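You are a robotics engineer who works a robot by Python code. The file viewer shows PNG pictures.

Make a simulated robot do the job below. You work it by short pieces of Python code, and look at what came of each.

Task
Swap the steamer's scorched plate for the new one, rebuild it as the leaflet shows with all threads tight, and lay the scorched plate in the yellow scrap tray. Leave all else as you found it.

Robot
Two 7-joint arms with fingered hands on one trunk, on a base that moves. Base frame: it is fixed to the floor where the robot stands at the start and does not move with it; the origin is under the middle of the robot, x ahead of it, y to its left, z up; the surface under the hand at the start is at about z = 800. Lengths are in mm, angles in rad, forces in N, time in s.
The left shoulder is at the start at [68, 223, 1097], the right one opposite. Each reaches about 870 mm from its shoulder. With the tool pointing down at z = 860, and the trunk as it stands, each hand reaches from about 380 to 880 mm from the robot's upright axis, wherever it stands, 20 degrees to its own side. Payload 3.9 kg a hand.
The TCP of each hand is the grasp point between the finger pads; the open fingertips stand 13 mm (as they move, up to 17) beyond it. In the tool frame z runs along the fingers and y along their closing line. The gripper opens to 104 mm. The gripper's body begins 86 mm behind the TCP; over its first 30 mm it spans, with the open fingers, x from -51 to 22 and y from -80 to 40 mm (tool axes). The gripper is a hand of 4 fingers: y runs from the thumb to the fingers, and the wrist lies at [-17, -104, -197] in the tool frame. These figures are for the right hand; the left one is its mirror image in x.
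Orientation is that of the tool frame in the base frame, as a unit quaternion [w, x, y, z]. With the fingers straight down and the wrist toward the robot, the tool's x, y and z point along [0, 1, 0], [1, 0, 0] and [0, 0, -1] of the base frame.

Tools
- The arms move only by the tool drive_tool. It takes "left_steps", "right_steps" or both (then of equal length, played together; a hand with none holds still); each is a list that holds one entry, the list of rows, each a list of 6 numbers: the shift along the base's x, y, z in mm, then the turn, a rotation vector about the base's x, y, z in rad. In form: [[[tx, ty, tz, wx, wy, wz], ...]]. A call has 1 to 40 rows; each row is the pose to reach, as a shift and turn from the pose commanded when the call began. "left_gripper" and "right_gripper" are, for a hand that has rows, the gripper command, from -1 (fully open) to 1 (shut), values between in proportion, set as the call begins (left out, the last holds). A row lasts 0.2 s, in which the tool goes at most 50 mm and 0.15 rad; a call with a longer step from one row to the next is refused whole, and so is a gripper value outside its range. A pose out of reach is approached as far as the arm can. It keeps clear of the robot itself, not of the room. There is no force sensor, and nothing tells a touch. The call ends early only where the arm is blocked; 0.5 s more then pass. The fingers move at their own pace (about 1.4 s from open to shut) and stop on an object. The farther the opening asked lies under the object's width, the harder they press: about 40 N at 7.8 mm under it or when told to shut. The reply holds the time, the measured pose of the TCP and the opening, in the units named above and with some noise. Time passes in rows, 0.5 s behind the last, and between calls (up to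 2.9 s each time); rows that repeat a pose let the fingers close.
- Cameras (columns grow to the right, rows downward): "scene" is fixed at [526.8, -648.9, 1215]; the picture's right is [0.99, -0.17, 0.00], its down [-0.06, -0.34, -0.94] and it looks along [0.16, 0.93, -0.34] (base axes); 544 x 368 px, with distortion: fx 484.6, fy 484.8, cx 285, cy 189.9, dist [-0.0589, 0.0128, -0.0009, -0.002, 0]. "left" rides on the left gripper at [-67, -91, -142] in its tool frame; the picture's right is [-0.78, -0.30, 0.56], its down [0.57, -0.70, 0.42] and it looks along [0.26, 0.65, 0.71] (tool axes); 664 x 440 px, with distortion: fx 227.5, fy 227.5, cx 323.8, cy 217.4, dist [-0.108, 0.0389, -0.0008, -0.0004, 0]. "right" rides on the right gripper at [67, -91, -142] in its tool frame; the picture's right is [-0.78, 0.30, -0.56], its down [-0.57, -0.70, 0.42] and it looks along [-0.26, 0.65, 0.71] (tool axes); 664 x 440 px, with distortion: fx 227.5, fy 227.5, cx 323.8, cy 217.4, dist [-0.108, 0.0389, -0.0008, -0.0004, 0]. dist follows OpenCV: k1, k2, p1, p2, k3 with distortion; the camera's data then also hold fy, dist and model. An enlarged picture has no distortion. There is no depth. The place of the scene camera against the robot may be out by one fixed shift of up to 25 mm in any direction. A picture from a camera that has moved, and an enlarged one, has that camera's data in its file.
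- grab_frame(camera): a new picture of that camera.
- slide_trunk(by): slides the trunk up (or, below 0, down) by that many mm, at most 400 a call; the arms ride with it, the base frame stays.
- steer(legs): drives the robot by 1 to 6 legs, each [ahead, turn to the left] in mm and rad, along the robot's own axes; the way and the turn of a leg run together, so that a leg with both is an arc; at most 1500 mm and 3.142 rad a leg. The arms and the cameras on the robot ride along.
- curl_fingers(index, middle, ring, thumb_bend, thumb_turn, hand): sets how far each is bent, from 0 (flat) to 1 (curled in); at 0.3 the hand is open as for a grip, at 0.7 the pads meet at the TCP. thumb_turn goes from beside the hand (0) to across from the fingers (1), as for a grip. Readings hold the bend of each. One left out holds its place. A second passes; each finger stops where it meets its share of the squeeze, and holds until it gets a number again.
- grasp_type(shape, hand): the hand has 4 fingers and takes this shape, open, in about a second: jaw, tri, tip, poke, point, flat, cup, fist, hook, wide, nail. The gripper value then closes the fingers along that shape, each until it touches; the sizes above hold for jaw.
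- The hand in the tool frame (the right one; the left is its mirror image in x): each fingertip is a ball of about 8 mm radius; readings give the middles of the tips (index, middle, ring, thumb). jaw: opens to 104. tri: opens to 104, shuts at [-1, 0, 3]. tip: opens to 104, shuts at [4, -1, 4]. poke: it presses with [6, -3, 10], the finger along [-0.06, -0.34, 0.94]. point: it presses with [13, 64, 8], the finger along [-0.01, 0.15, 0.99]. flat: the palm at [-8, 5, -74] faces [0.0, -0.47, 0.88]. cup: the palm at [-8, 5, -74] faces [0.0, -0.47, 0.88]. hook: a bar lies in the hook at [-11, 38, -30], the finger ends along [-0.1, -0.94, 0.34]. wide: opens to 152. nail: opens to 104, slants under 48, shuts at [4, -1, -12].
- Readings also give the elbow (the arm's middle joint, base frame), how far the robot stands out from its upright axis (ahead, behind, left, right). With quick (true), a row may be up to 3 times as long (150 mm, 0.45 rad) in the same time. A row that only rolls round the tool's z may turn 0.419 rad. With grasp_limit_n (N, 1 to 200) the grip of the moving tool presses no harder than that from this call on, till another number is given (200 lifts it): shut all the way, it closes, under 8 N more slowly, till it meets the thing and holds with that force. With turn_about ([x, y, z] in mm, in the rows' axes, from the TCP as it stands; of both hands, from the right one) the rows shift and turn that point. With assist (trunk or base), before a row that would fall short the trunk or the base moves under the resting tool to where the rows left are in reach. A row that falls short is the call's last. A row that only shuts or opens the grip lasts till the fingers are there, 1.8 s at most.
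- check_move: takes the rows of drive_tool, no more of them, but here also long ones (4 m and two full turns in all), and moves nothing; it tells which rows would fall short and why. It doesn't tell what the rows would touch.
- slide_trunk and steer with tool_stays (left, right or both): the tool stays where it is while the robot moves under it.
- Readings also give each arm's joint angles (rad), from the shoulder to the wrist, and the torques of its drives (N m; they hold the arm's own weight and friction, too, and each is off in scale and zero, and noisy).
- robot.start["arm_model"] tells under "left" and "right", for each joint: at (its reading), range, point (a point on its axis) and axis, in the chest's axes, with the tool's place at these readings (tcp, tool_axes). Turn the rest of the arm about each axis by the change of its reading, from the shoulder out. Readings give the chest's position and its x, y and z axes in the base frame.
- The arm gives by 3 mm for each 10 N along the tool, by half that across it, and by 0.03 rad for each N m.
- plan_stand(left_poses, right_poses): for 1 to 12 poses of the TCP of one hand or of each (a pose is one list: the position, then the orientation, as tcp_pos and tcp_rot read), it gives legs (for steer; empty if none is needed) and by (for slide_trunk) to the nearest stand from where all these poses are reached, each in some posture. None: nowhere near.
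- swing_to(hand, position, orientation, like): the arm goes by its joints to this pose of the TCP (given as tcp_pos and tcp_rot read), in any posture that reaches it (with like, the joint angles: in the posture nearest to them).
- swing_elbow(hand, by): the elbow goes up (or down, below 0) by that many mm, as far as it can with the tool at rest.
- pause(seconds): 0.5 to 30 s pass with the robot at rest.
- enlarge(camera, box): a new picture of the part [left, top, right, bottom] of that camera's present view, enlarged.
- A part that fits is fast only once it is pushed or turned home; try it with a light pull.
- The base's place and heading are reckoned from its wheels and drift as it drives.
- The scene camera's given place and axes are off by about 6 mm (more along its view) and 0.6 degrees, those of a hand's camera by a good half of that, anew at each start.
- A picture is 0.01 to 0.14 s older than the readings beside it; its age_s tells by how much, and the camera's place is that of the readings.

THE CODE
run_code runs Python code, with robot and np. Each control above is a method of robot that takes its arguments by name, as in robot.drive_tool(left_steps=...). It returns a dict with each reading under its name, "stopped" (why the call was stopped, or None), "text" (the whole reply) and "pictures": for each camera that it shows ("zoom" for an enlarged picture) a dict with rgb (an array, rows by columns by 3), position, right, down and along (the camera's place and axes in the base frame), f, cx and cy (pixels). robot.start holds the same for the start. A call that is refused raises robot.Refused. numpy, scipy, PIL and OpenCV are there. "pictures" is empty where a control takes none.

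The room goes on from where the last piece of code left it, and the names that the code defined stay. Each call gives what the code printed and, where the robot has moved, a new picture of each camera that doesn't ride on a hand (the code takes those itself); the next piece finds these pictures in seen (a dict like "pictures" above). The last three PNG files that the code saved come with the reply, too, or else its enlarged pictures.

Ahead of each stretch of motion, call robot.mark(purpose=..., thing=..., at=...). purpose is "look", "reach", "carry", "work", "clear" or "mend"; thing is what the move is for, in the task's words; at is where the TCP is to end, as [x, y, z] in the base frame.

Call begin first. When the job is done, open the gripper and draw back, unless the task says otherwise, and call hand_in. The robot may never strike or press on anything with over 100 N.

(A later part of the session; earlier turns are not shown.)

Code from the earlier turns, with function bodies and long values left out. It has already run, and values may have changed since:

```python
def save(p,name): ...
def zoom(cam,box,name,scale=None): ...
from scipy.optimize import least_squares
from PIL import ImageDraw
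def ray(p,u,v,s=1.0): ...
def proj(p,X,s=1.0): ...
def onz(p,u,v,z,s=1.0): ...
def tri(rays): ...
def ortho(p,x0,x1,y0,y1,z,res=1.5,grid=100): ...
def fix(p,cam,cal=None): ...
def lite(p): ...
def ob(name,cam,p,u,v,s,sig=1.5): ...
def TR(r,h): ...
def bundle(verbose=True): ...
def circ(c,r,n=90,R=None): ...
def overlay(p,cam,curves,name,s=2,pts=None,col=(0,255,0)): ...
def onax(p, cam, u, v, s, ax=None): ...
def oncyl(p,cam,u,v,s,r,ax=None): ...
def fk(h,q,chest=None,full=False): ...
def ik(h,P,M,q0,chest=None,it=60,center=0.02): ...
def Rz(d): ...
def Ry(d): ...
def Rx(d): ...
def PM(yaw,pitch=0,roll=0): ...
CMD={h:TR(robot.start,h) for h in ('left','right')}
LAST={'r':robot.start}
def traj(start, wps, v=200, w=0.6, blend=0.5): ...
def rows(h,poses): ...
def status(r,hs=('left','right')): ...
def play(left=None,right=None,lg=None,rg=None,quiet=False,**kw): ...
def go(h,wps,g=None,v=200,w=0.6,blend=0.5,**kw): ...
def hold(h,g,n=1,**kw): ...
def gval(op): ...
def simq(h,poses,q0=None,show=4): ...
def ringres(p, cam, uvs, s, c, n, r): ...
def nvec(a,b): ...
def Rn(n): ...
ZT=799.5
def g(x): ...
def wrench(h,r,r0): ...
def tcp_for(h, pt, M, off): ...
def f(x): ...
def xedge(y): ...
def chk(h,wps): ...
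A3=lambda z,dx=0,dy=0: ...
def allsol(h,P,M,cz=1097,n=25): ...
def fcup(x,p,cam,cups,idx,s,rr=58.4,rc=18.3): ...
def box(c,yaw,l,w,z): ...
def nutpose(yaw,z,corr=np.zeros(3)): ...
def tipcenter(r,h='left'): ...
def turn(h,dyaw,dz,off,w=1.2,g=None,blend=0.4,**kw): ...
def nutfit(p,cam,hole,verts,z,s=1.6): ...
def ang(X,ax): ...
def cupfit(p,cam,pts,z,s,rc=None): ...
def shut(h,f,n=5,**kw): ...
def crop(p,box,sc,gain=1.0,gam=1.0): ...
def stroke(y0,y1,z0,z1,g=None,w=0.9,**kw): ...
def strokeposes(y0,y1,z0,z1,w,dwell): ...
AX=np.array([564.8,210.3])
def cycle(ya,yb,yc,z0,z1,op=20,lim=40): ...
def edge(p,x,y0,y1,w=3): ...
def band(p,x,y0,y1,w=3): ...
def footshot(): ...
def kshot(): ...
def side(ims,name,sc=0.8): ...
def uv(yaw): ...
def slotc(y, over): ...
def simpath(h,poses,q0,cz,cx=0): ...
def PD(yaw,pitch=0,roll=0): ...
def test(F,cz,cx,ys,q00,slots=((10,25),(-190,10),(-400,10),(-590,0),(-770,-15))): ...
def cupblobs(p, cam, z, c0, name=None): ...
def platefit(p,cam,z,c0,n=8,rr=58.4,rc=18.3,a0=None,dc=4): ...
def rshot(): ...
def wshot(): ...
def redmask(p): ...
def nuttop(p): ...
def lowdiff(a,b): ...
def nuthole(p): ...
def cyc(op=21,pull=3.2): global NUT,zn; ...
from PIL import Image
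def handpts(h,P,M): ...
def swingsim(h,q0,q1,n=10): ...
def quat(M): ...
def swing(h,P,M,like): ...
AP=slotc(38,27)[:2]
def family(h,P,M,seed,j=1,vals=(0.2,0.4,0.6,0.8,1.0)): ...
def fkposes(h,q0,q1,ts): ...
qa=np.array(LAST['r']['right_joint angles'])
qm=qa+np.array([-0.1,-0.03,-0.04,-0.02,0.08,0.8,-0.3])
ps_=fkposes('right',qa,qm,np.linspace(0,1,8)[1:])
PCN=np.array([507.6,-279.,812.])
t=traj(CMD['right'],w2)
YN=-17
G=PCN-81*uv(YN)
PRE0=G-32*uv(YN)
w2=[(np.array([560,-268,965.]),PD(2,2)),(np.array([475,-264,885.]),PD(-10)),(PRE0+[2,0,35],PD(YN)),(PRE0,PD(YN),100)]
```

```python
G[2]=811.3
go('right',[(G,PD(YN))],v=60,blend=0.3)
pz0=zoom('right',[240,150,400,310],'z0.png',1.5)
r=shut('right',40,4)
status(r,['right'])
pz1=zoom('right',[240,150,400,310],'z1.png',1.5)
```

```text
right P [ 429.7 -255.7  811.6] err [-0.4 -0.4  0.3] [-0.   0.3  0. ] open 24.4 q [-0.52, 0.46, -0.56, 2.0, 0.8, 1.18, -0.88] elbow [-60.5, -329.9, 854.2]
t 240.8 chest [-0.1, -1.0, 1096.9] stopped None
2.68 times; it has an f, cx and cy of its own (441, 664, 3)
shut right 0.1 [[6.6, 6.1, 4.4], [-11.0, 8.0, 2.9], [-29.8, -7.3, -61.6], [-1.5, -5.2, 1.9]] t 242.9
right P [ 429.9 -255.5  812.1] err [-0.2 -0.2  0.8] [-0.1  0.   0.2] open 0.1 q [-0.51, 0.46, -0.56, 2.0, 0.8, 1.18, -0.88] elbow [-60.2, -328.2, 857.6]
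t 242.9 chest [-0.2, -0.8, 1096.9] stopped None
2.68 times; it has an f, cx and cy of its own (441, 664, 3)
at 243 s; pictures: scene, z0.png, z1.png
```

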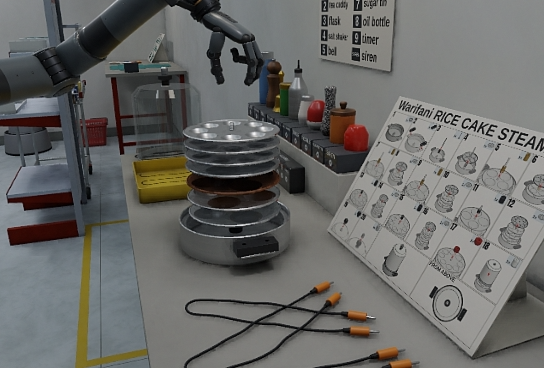

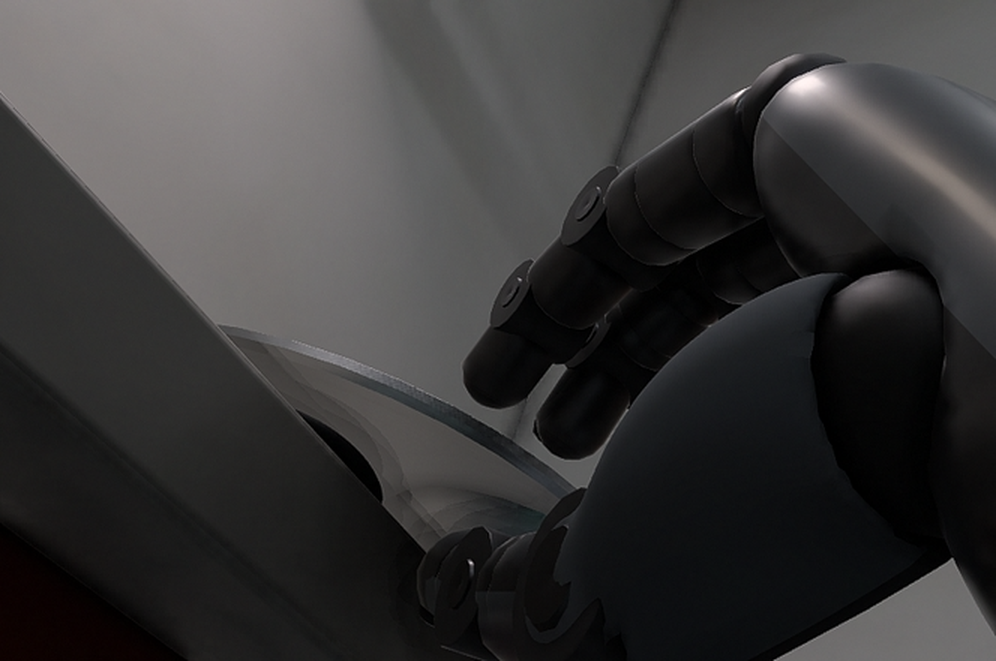

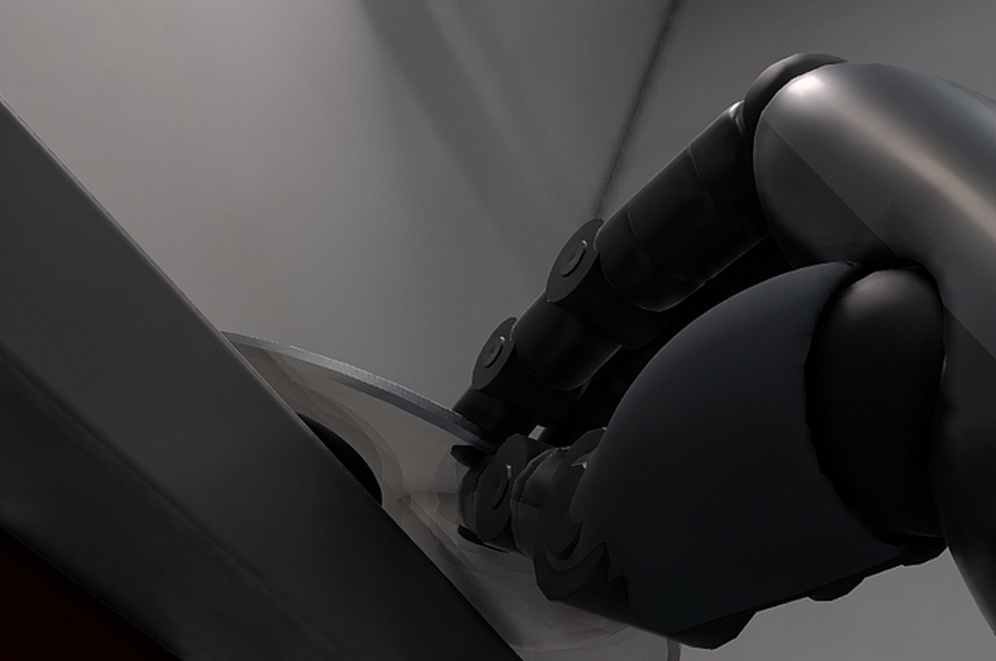

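```python
robot.mark(purpose='carry',thing='new plate',at=[*map(float,AP-81*uv(9)[:2]),813.])
r=go('right',[(G+[0,0,45],PD(YN))],v=50,blend=0.3)
print(r['right_fingertips'])
pr=robot.grab_frame(camera='right')['pictures']['right']
overlay(pr,'right',[circ(PCN+[0,0,45],87.5,360)],'r.png',2)
pz1=zoom('right',[170,170,390,370],'z1.png',2)
```

```text
right P [ 430.8 -254.6  857.1] err [0.7 0.7 0.8] [ 0.  -0.1  0.2] open 0.1 q [-0.56, 0.48, -0.52, 2.17, 0.83, 1.09, -0.95] elbow [-71.5, -332.6, 866.5]
t 244.5 chest [-0.0, -1.1, 1097.4] stopped None
[[6.6, 6.1, 4.4], [-11.3, 7.7, 4.4], [-30.3, -5.1, -64.3], [-0.6, -4.7, 1.8]]
2.06 times; it has an f, cx and cy of its own (441, 664, 3)
at 245 s; pictures: scene, r.png, z1.png
```

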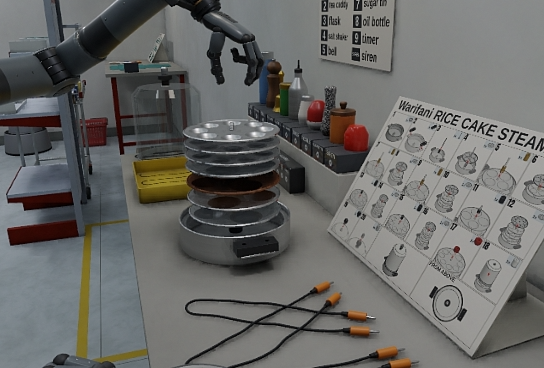

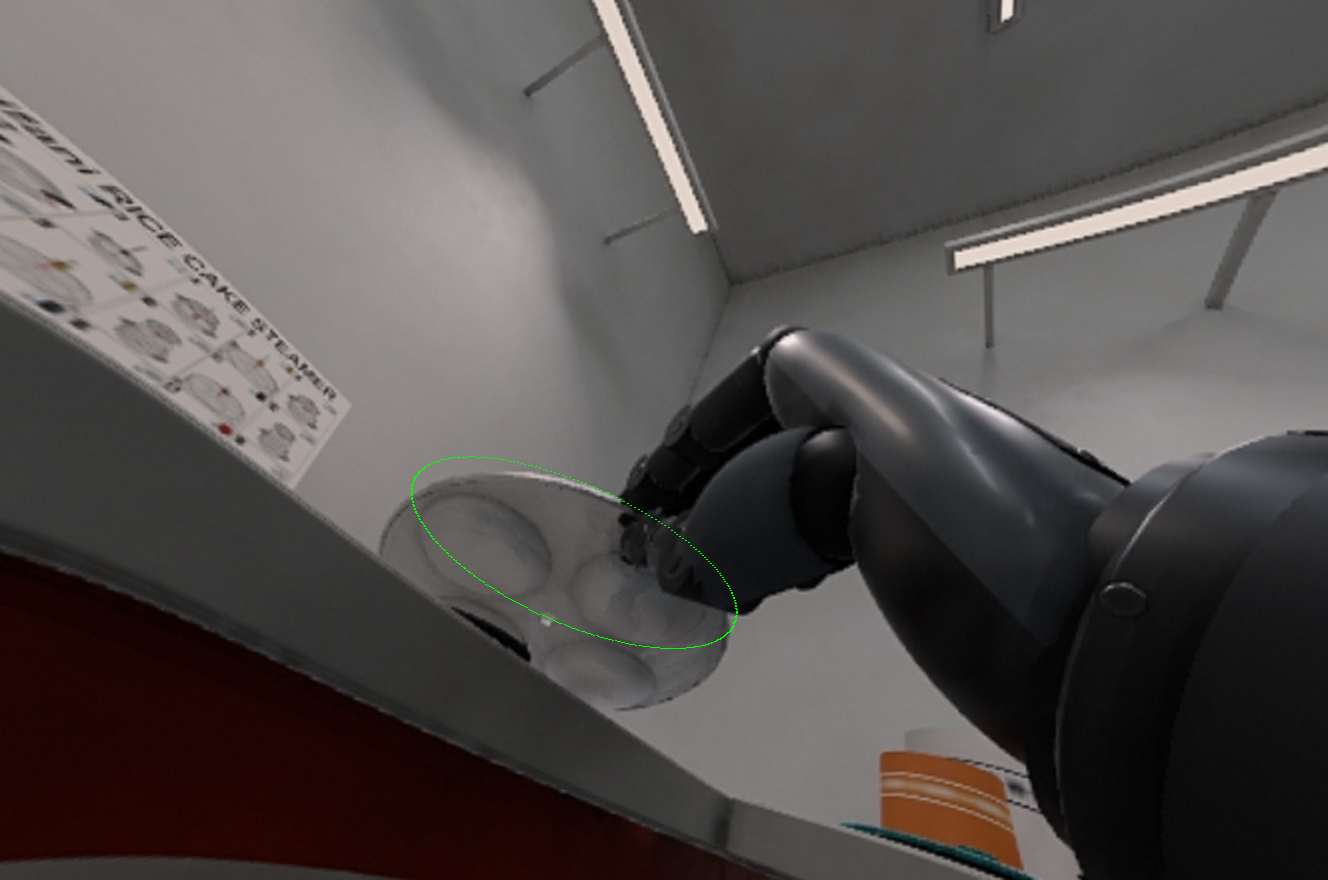

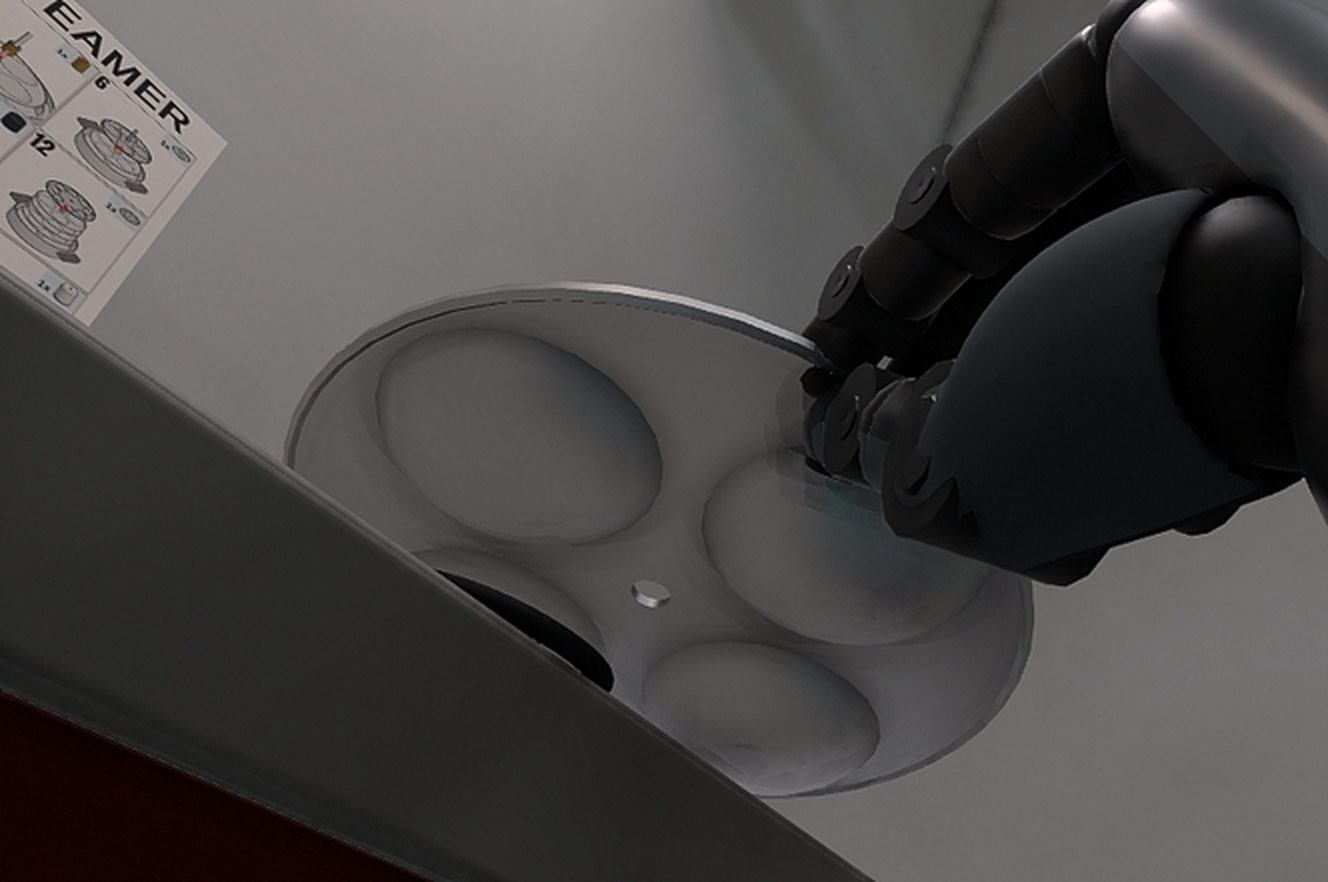

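```python
def posefit(obs,c0,n0=(0,0),r=87.5):
    # obs: list of (p,cam,scale,rim points,hole point or None)
    def f(x):
        c=x[:3]; nn=nvec(x[3],x[4]); out=[]
        for p,cam,s,rim,hole in obs:
            if rim: out+=list(ringres(p,cam,np.array(rim,float),s,c,nn,r))
            if hole is not None: out+=list(2*(proj(fix(p,cam),c,s)[0]-hole))
        return np.array(out)
    s=least_squares(f,np.r_[c0,n0],diff_step=None,x_scale=[1,1,1,.01,.01]); nn=nvec(*s.x[3:])
    return s.x[:3],nn,np.sqrt(np.mean(s.fun**2))
rim=[(284,450),(310,378),(400,316),(500,288),(600,284),(720,303),(810,343),(1033,620),(1015,690),(940,758),(860,788),(790,797)]
c,nn,e=posefit([(pz1,'right',2,rim,(650,594))],np.array([505,-279,835.]),(0.3,-0.1)); print(c,nn,e,np.degrees(np.arccos(nn[2])))
P,M=TR(LAST['r'],'right'); print('tool frame',M.T@(c-P),M.T@nn)
C=circ(c,87.5,72,Rn(nn)); print(C[:,2].min())
```

```text
[ 508.59 -281.61  832.71] [ 0.31 -0.12  0.94] 2.027199173623323 19.195361787759648
tool frame [ -3.33 -24.46  82.26] [-0.02  0.94  0.33]
803.9445504669244
at 245 s; pictures: none, as the robot has not moved
```

```python
r=go('right',[(G+[0,0,65],PD(YN,18))],v=50,w=0.35,blend=0.3)
print(r['right_fingertips'])
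pr=robot.grab_frame(camera='right')['pictures']['right']
Image.fromarray(pr['rgb']).resize((1328,880),Image.LANCZOS).save('r.png')
pz1=zoom('right',[170,190,390,390],'z1.png',2)
```

```text
right P [ 429.8 -254.9  876.5] err [-0.3  0.4  0.2] [-0.1 -0.1  0.2] open 0.1 q [-0.4, 0.49, -0.56, 1.94, 0.64, 1.39, -0.83] elbow [-25.7, -339.8, 848.4]
t 246.3 chest [-0.0, -1.0, 1097.4] stopped None
[[6.6, 6.1, 4.4], [-11.3, 7.7, 4.4], [-30.4, -4.5, -63.8], [-0.6, -4.7, 1.8]]
2.05 times; it has an f, cx and cy of its own (441, 664, 3)
at 246 s; pictures: scene, r.png, z1.png
```

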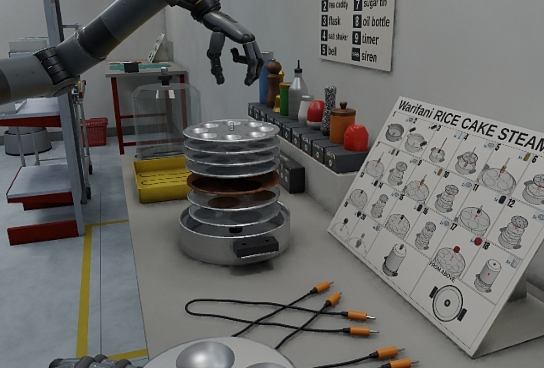

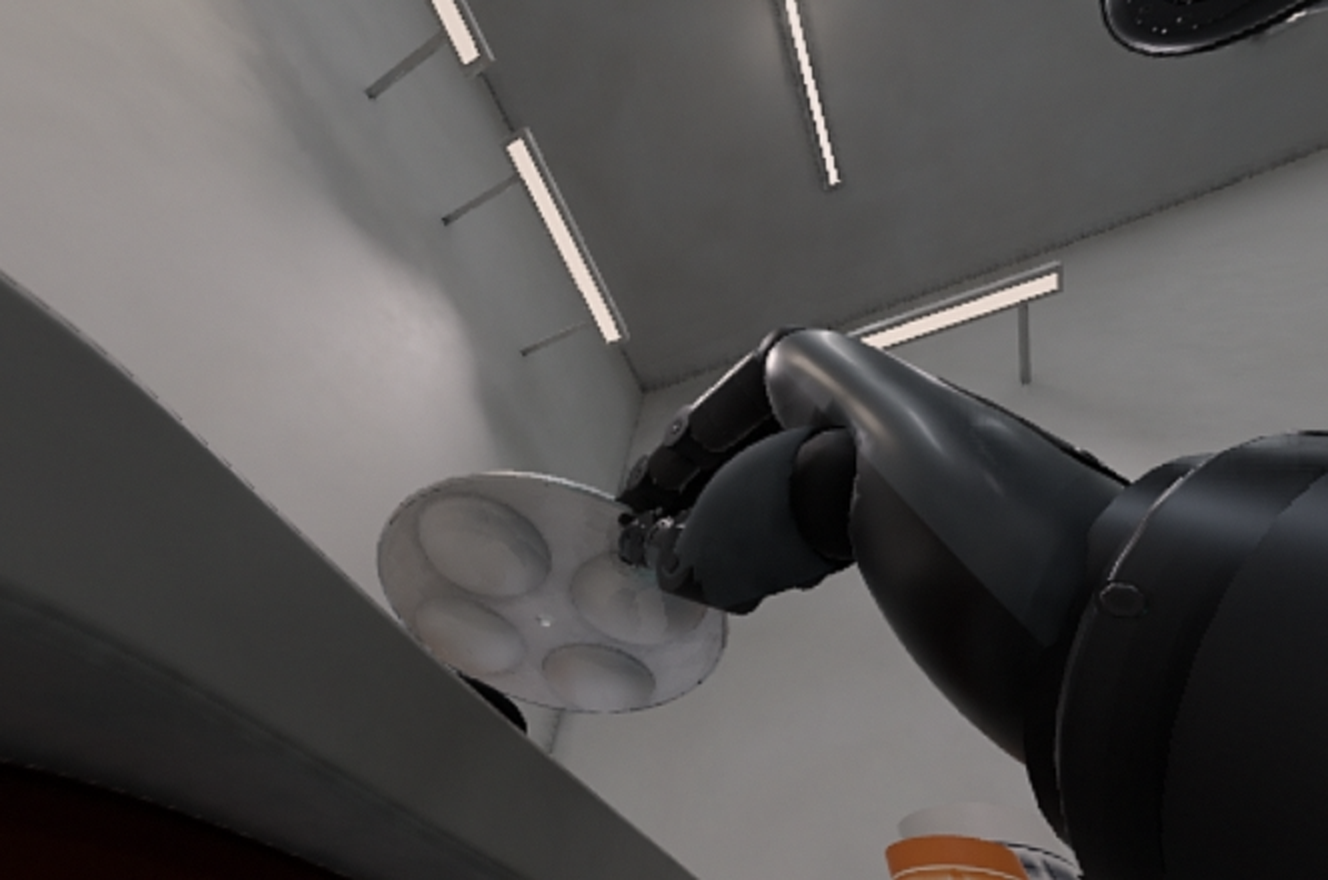

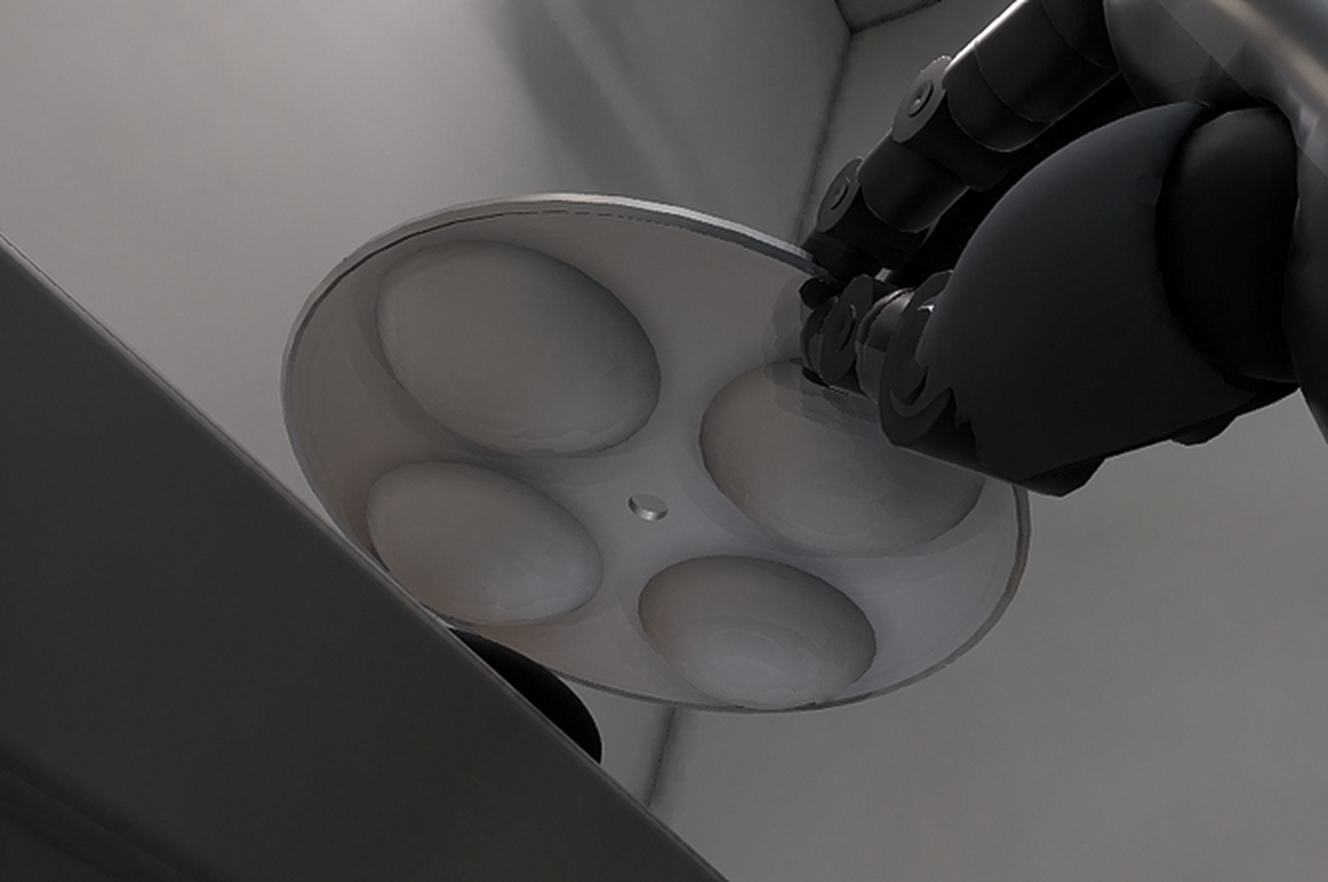

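```python
rim=[(281,390),(300,305),(400,226),(500,198),(580,193),(720,213),(805,250),(1030,530),(1010,605),(940,670),(860,701),(750,712),(650,702),(560,677),(300,470),(340,535)]
c,nn,e=posefit([(pz1,'right',2,rim,(647,507))],np.array([512,-281,872.]),(0.03,-0.01)); print(c,nn,e,np.degrees(np.arccos(nn[2])))
P,M=TR(LAST['r'],'right'); HOLD={'right':(M.T@(c-P),M.T@nn)}; print('tool frame',HOLD)
ps1=robot.grab_frame(camera='scene')['pictures']['scene']
pzs=zoom('scene',[110,230,400,368],'zs.png',2)
im=ortho(fix(pzs,'scene'),350,750,-200,160,ZT+2,res=0.45,grid=50); dd=ImageDraw.Draw(im)
def drawc(dd,c,r,x1=750,y1=160,res=0.45,col=(0,255,0)): dd.ellipse([(y1-c[1]-r)/res,(x1-c[0]-r)/res,(y1-c[1]+r)/res,(x1-c[0]+r)/res],outline=col)
A=slotc(36,31); print(A); drawc(dd,A,87.5); drawc(dd,AX,106)
for k in range(4): drawc(dd,A+50.3*uv(25+90*k),14)
im.save('b.png')
for yaw,pit in ((0,18),(8,18),(0,10)):
    M=PD(yaw,pit); T=A+[0,0,1.5]-M@HOLD['right'][0]; print(yaw,pit,T); chk('right',[(T+[0,0,50],M),(T,M)]); _=simq('right',traj(CMD['right'],[(T+[0,0,50],M),(T,M)]),show=20)
```

```text
[ 511.37 -281.69  876.34] [ 0.01 -0.03  1.  ] 2.2056984749546205 2.1567652477328223
tool frame {'right': (array([ -2.  , -26.83,  81.54]), array([-0.03,  0.94,  0.33]))}
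1.85 times; it has an f, cx and cy of its own (371, 544, 3)
[457.34  36.   810.5 ]
0 18 [371.51  38.   812.32]
every row is in reach
0 [ 429. -247.  876.] [-0.4   0.47 -0.57  1.94  0.62  1.38 -0.83] err 0.0 0.00 elb [ -29. -335.  846.]
11 [372.  38. 812.] [-0.22  0.08 -1.06  1.44  0.37  1.54 -0.97] err 0.0 0.00 elb [  19. -219.  811.]
8 18 [372.06  26.04 812.32]
every row is in reach
0 [ 428. -246.  876.] [-0.41  0.47 -0.57  1.94  0.62  1.38 -0.83] err 0.0 0.00 elb [ -29. -336.  847.]
10 [372.  26. 812.] [-0.22  0.17 -1.05  1.51  0.36  1.48 -0.83] err 0.0 0.00 elb [  18. -247.  812.]
0 10 [372.38  38.   824.26]
every row is in reach
0 [ 429. -247.  876.] [-0.41  0.47 -0.57  1.94  0.62  1.37 -0.83] err 0.0 0.00 elb [ -29. -336.  847.]
11 [372.  38. 824.] [-0.31  0.12 -1.08  1.63  0.44  1.36 -1.03] err 0.0 0.00 elb [  -9. -230.  817.]
at 246 s; pictures: scene, zs.png, b.png
```

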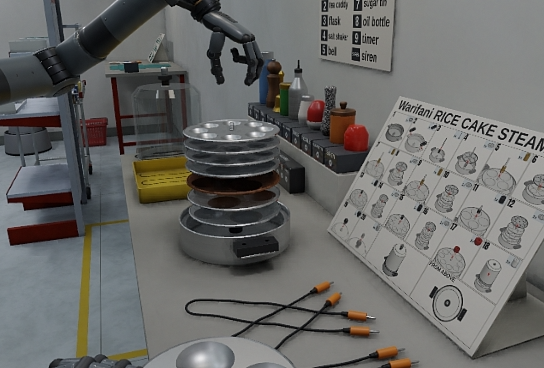

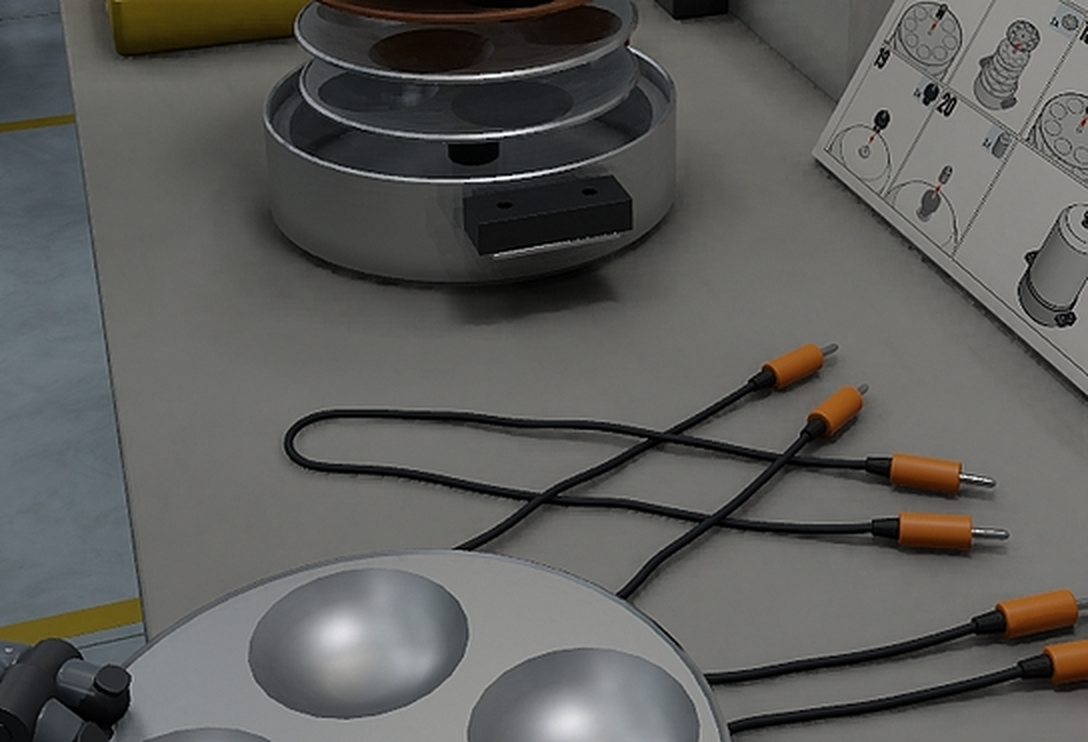

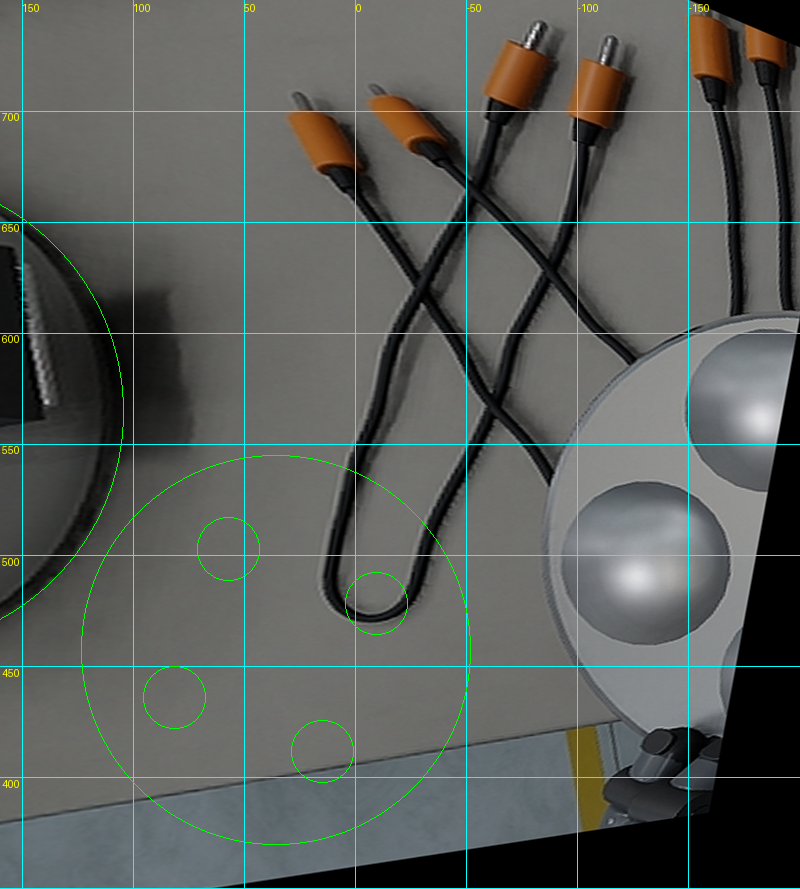

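```python
A=slotc(35,30); A[2]=812.3; MA=PD(5,19); TA=A-MA@HOLD['right'][0]; print(A,TA)
robot.mark(purpose='carry',thing='new plate',at=[float(x) for x in TA])
w=[(TA+[4,-25,45],MA),(TA+[0,0,18],MA,120),(TA,MA,40)]
if chk('right',w):
    r=go('right',w,v=160)
    print(r['right_fingertips'])
    pzs=zoom('scene',[110,230,330,368],'zs.png',2)
    overlay(pzs,'scene',[circ(A,87.5,360)],'zs.png',2)
```

```text
[458.52  35.   812.3 ] [372.84  29.52 811.12]
every row is in reach
right P [372.3  30.6 812.2] err [-0.5  1.1  1.1] [ 0.  -0.3  0.2] open 0.1 q [-0.19, 0.15, -1.07, 1.47, 0.38, 1.53, -0.89] elbow [24.3, -239.8, 806.8]
t 249.4 chest [-0.0, -0.4, 1097.4] stopped None
[[6.6, 6.1, 4.4], [-11.3, 7.7, 4.4], [-30.4, -4.5, -63.8], [-0.7, -3.4, 1.8]]
2.44 times; it has an f, cx and cy of its own (371, 544, 3)
at 249 s; pictures: scene, zs.png
```

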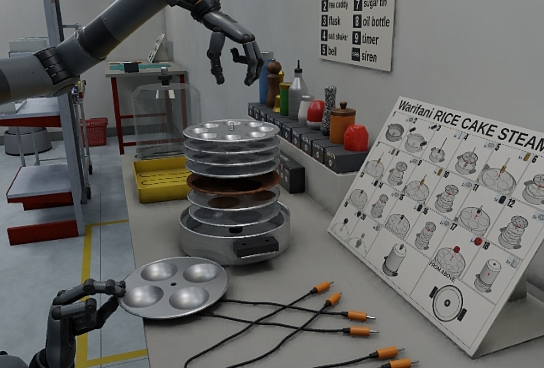

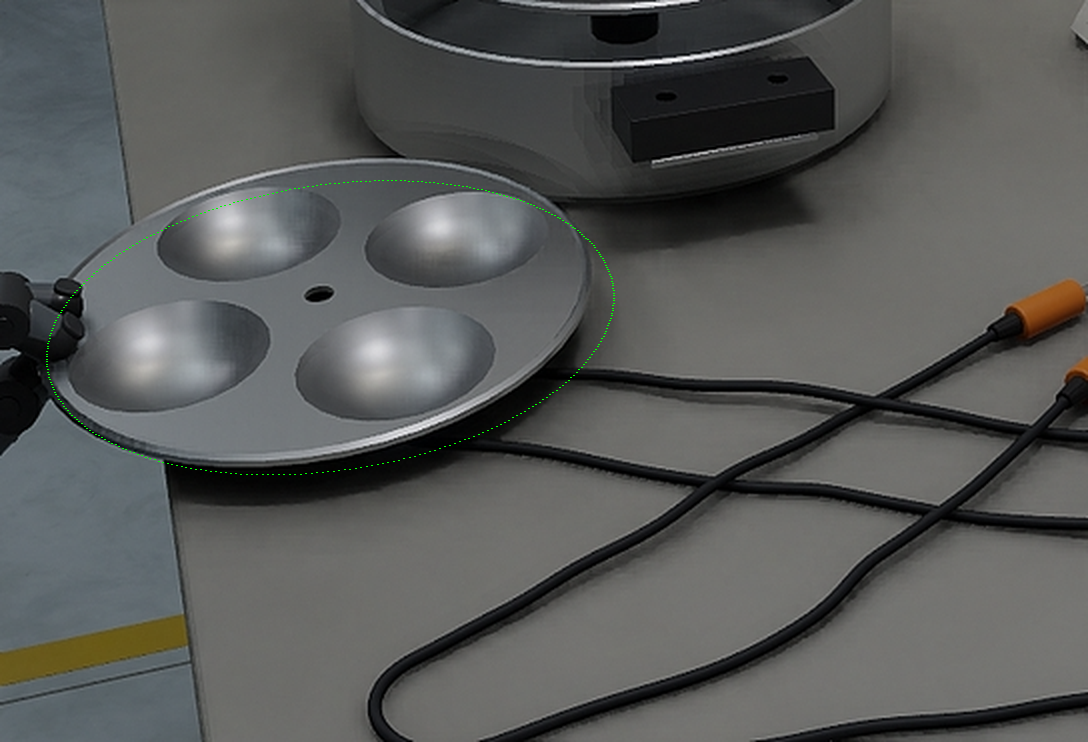

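```python
pz1=zoom('right',[170,190,390,390],'z1.png',2)
rimS=[(48,365),(78,275),(160,214),(260,173),(380,158),(480,170),(560,210),(593,275),(570,340),(490,407),(400,446),(280,466),(170,460),(90,425)]
for rr in (87.5,86,85):
    c,nn,e=posefit([(pzs,'scene',2,rimS,(319,294))],A,(0,0),rr); print(rr,c,nn.round(3),e)
print(onz(fix(pzs,'scene'),319,294,813,2),onz(fix(pzs,'scene'),319,294,816,2))
```

```text
2.05 times; it has an f, cx and cy of its own (441, 664, 3)
87.5 [452.7   60.78 803.44] [-0.03 -0.06  1.  ] 2.729532175554041
86 [453.62  48.75 810.38] [-0.03 -0.06  1.  ] 2.7295321755538695
85 [454.23  40.74 815.01] [-0.03 -0.06  1.  ] 2.729532175553833
[452.83  45.82 813.  ] [453.23  40.61 816.  ]
at 249 s; pictures: z1.png
```

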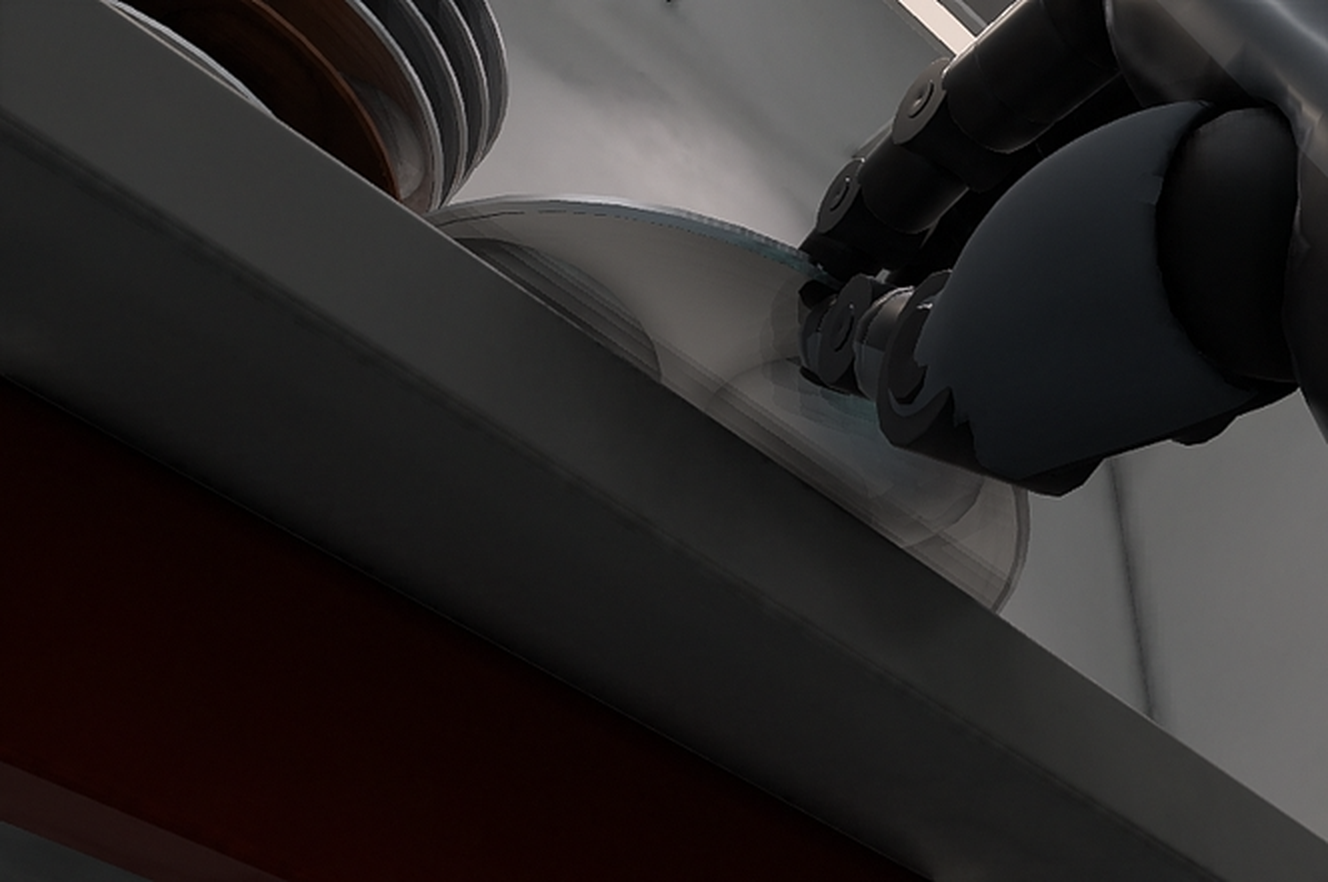

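```python
RP=85.5
TA2=TA+[3,0,-3]
go('right',[(TA2,MA)],v=30,blend=0.2)
robot.mark(purpose='clear',thing='new plate',at=[float(x) for x in TA2-30*uv(5)])
hold('right',gval(22),3,quiet=True)
pzs=zoom('scene',[110,230,330,368],'zs0.png',2)
go('right',[(TA2-30*uv(5),MA)],v=80,blend=0.2)
pzs=zoom('scene',[110,230,330,368],'zs.png',2)
```

```text
right P [375.2  29.1 808.1] err [-0.6 -0.4 -0. ] [0.  0.  0.2] open 0.1 q [-0.18, 0.14, -1.07, 1.46, 0.39, 1.53, -0.89] elbow [28.2, -238.6, 812.5]
t 250.2 chest [-0.4, -0.5, 1097.4] stopped None
2.44 times; it has an f, cx and cy of its own (371, 544, 3)
right P [346.6  28.5 807.4] err [ 0.6  1.6 -0.7] [0.1 0.2 0. ] open 23.4 q [-0.24, 0.18, -1.11, 1.5, 0.36, 1.56, -0.92] elbow [10.8, -245.5, 813.9]
t 252.7 chest [-0.0, -0.5, 1097.1] stopped None
2.44 times; it has an f, cx and cy of its own (371, 544, 3)
at 253 s; pictures: scene, zs0.png, zs.png
```

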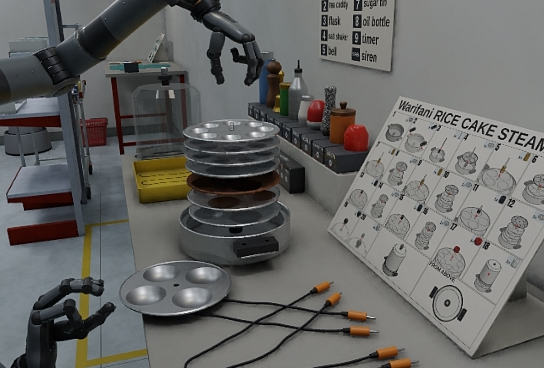

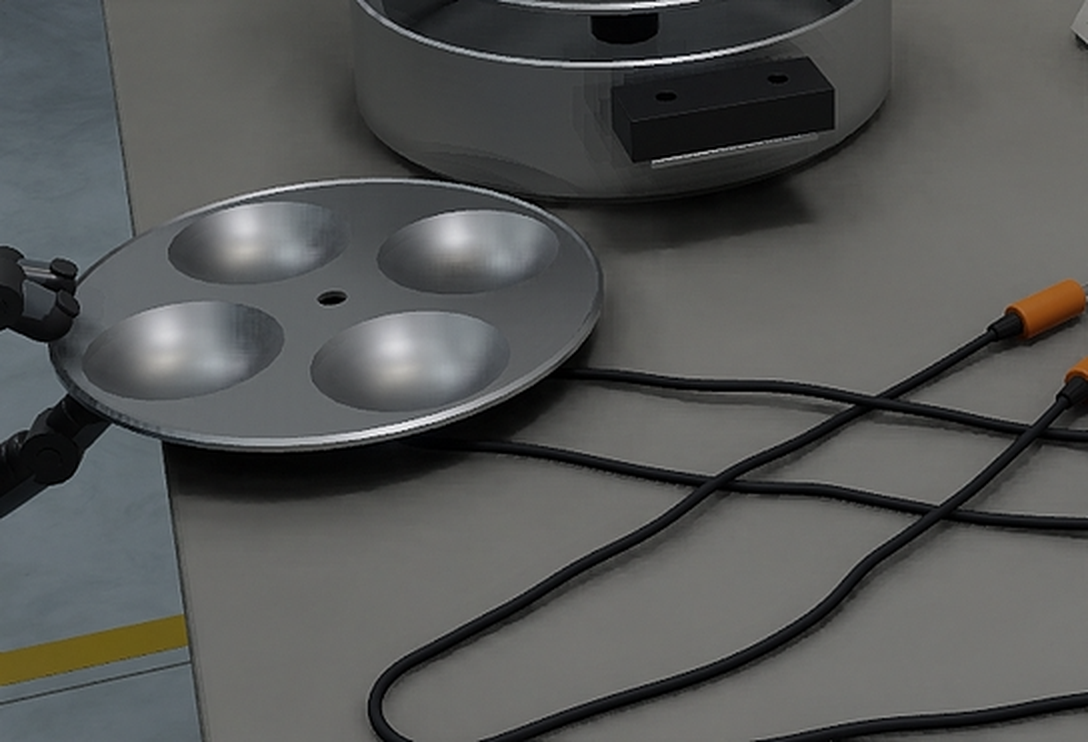

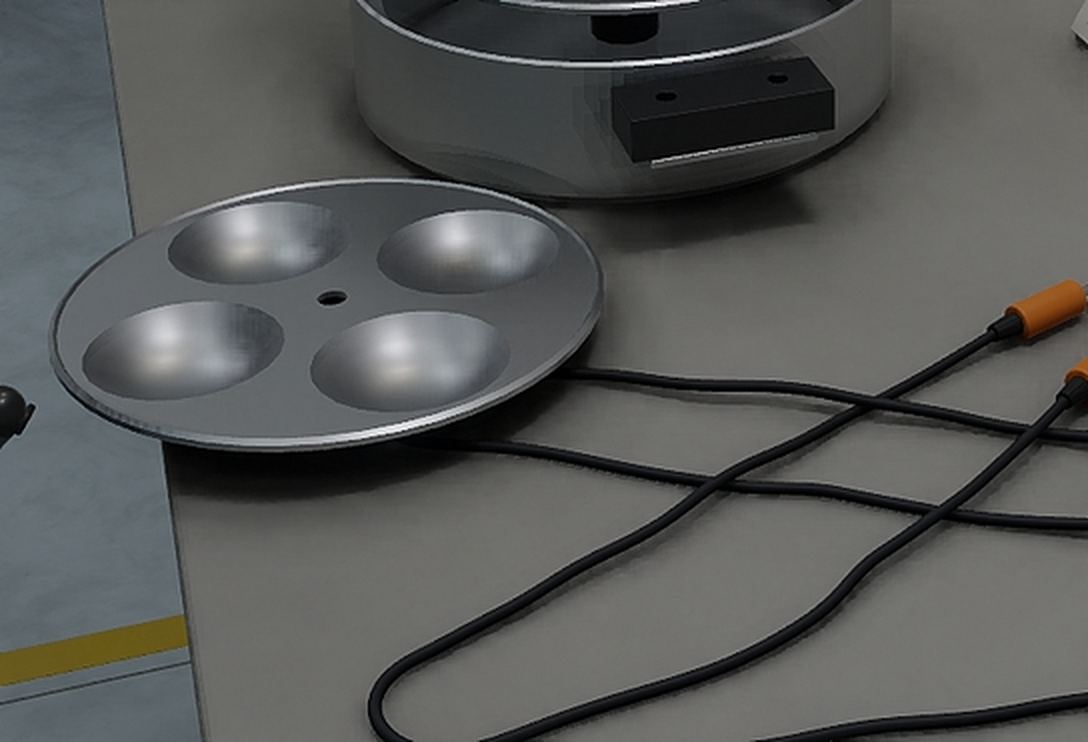

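```python
ZS={7:1016.8,6:996.7,5:976.8,4:956.7,3:926.8,2:897.2}
def thumbpose(h,yaw,pitch,rho,z,op=12,c=None):
    M=PD(yaw,pitch); t=np.array([0,-(8.5+op/2),2.4]); c=AX if c is None else c
    return (np.array([c[0],c[1],z])-rho*uv(yaw)-M@t,M)
Y7=17.5; T0=thumbpose('right',Y7,5,102,ZS[7]-10); print(T0[0])
robot.mark(purpose='reach',thing='top plate',at=[float(x) for x in thumbpose('right',Y7,5,79,ZS[7]-2)[0]])
w=[(np.array([350,40,870.]),PD(7,16)),(T0[0]-35*uv(Y7)+[0,0,-15],PD(Y7,6)),(*T0,100)]
if chk('right',w+[thumbpose('right',Y7,5,79,ZS[7]-2),thumbpose('right',Y7,19,79,ZS[7]+40)]):
    go('right',w,g=gval(13),v=200)
    print(LAST['r']['right_fingertips'])
    pzs=zoom('scene',[150,100,240,160],'zs.png',2)
    def ballc(p,cam,X,r=8.75):
        o=np.array(fix(p,cam)['position']); v=X-o; v/=np.linalg.norm(v); a=np.cross(v,[0.3,0.2,1]); a/=np.linalg.norm(a); b=np.cross(v,a); t=np.linspace(0,2*np.pi,60)
        return X+r*(np.outer(np.cos(t),a)+np.outer(np.sin(t),b))
    def tips(h):
        P,M=TR(LAST['r'],h); return P+np.array(LAST['r'][h+'_fingertips'])@M.T
    T=tips('right')
    overlay(pzs,'scene',[circ(A3(ZS[k]),RP,720) for k in (7,6,5)]+[ballc(pzs,'scene',T[i]) for i in (0,1,3)],'zo.png',2)
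    pz=zoom('right',[230,180,370,320],'zr.png',1.5)
    overlay(pz,'right',[circ(A3(ZS[k]),RP,720) for k in (7,6,5)]+[ballc(pz,'right',T[i]) for i in (0,1,3)],'zr.png',2)
```

```text
[ 464.04  178.53 1021.04]
every row is in reach
right P [ 464.2  179.  1022.1] err [0.2 0.5 1.1] [-0.1  0.2  0. ] open 12.9 q [0.51, 0.19, -1.21, 2.02, 1.49, 1.09, -1.64] elbow [226.2, -240.4, 847.5]
t 256.5 chest [-0.0, -0.5, 1097.3] stopped None
[[7.9, 14.1, 4.3], [-10.8, 14.3, 4.3], [-30.4, -7.5, -53.3], [0.3, -15.2, 4.0]]
6.01 times; it has an f, cx and cy of its own (371, 544, 3)
3.04 times; it has an f, cx and cy of its own (441, 664, 3)
at 256 s; pictures: scene, zs.png, zo.png, zr.png
```

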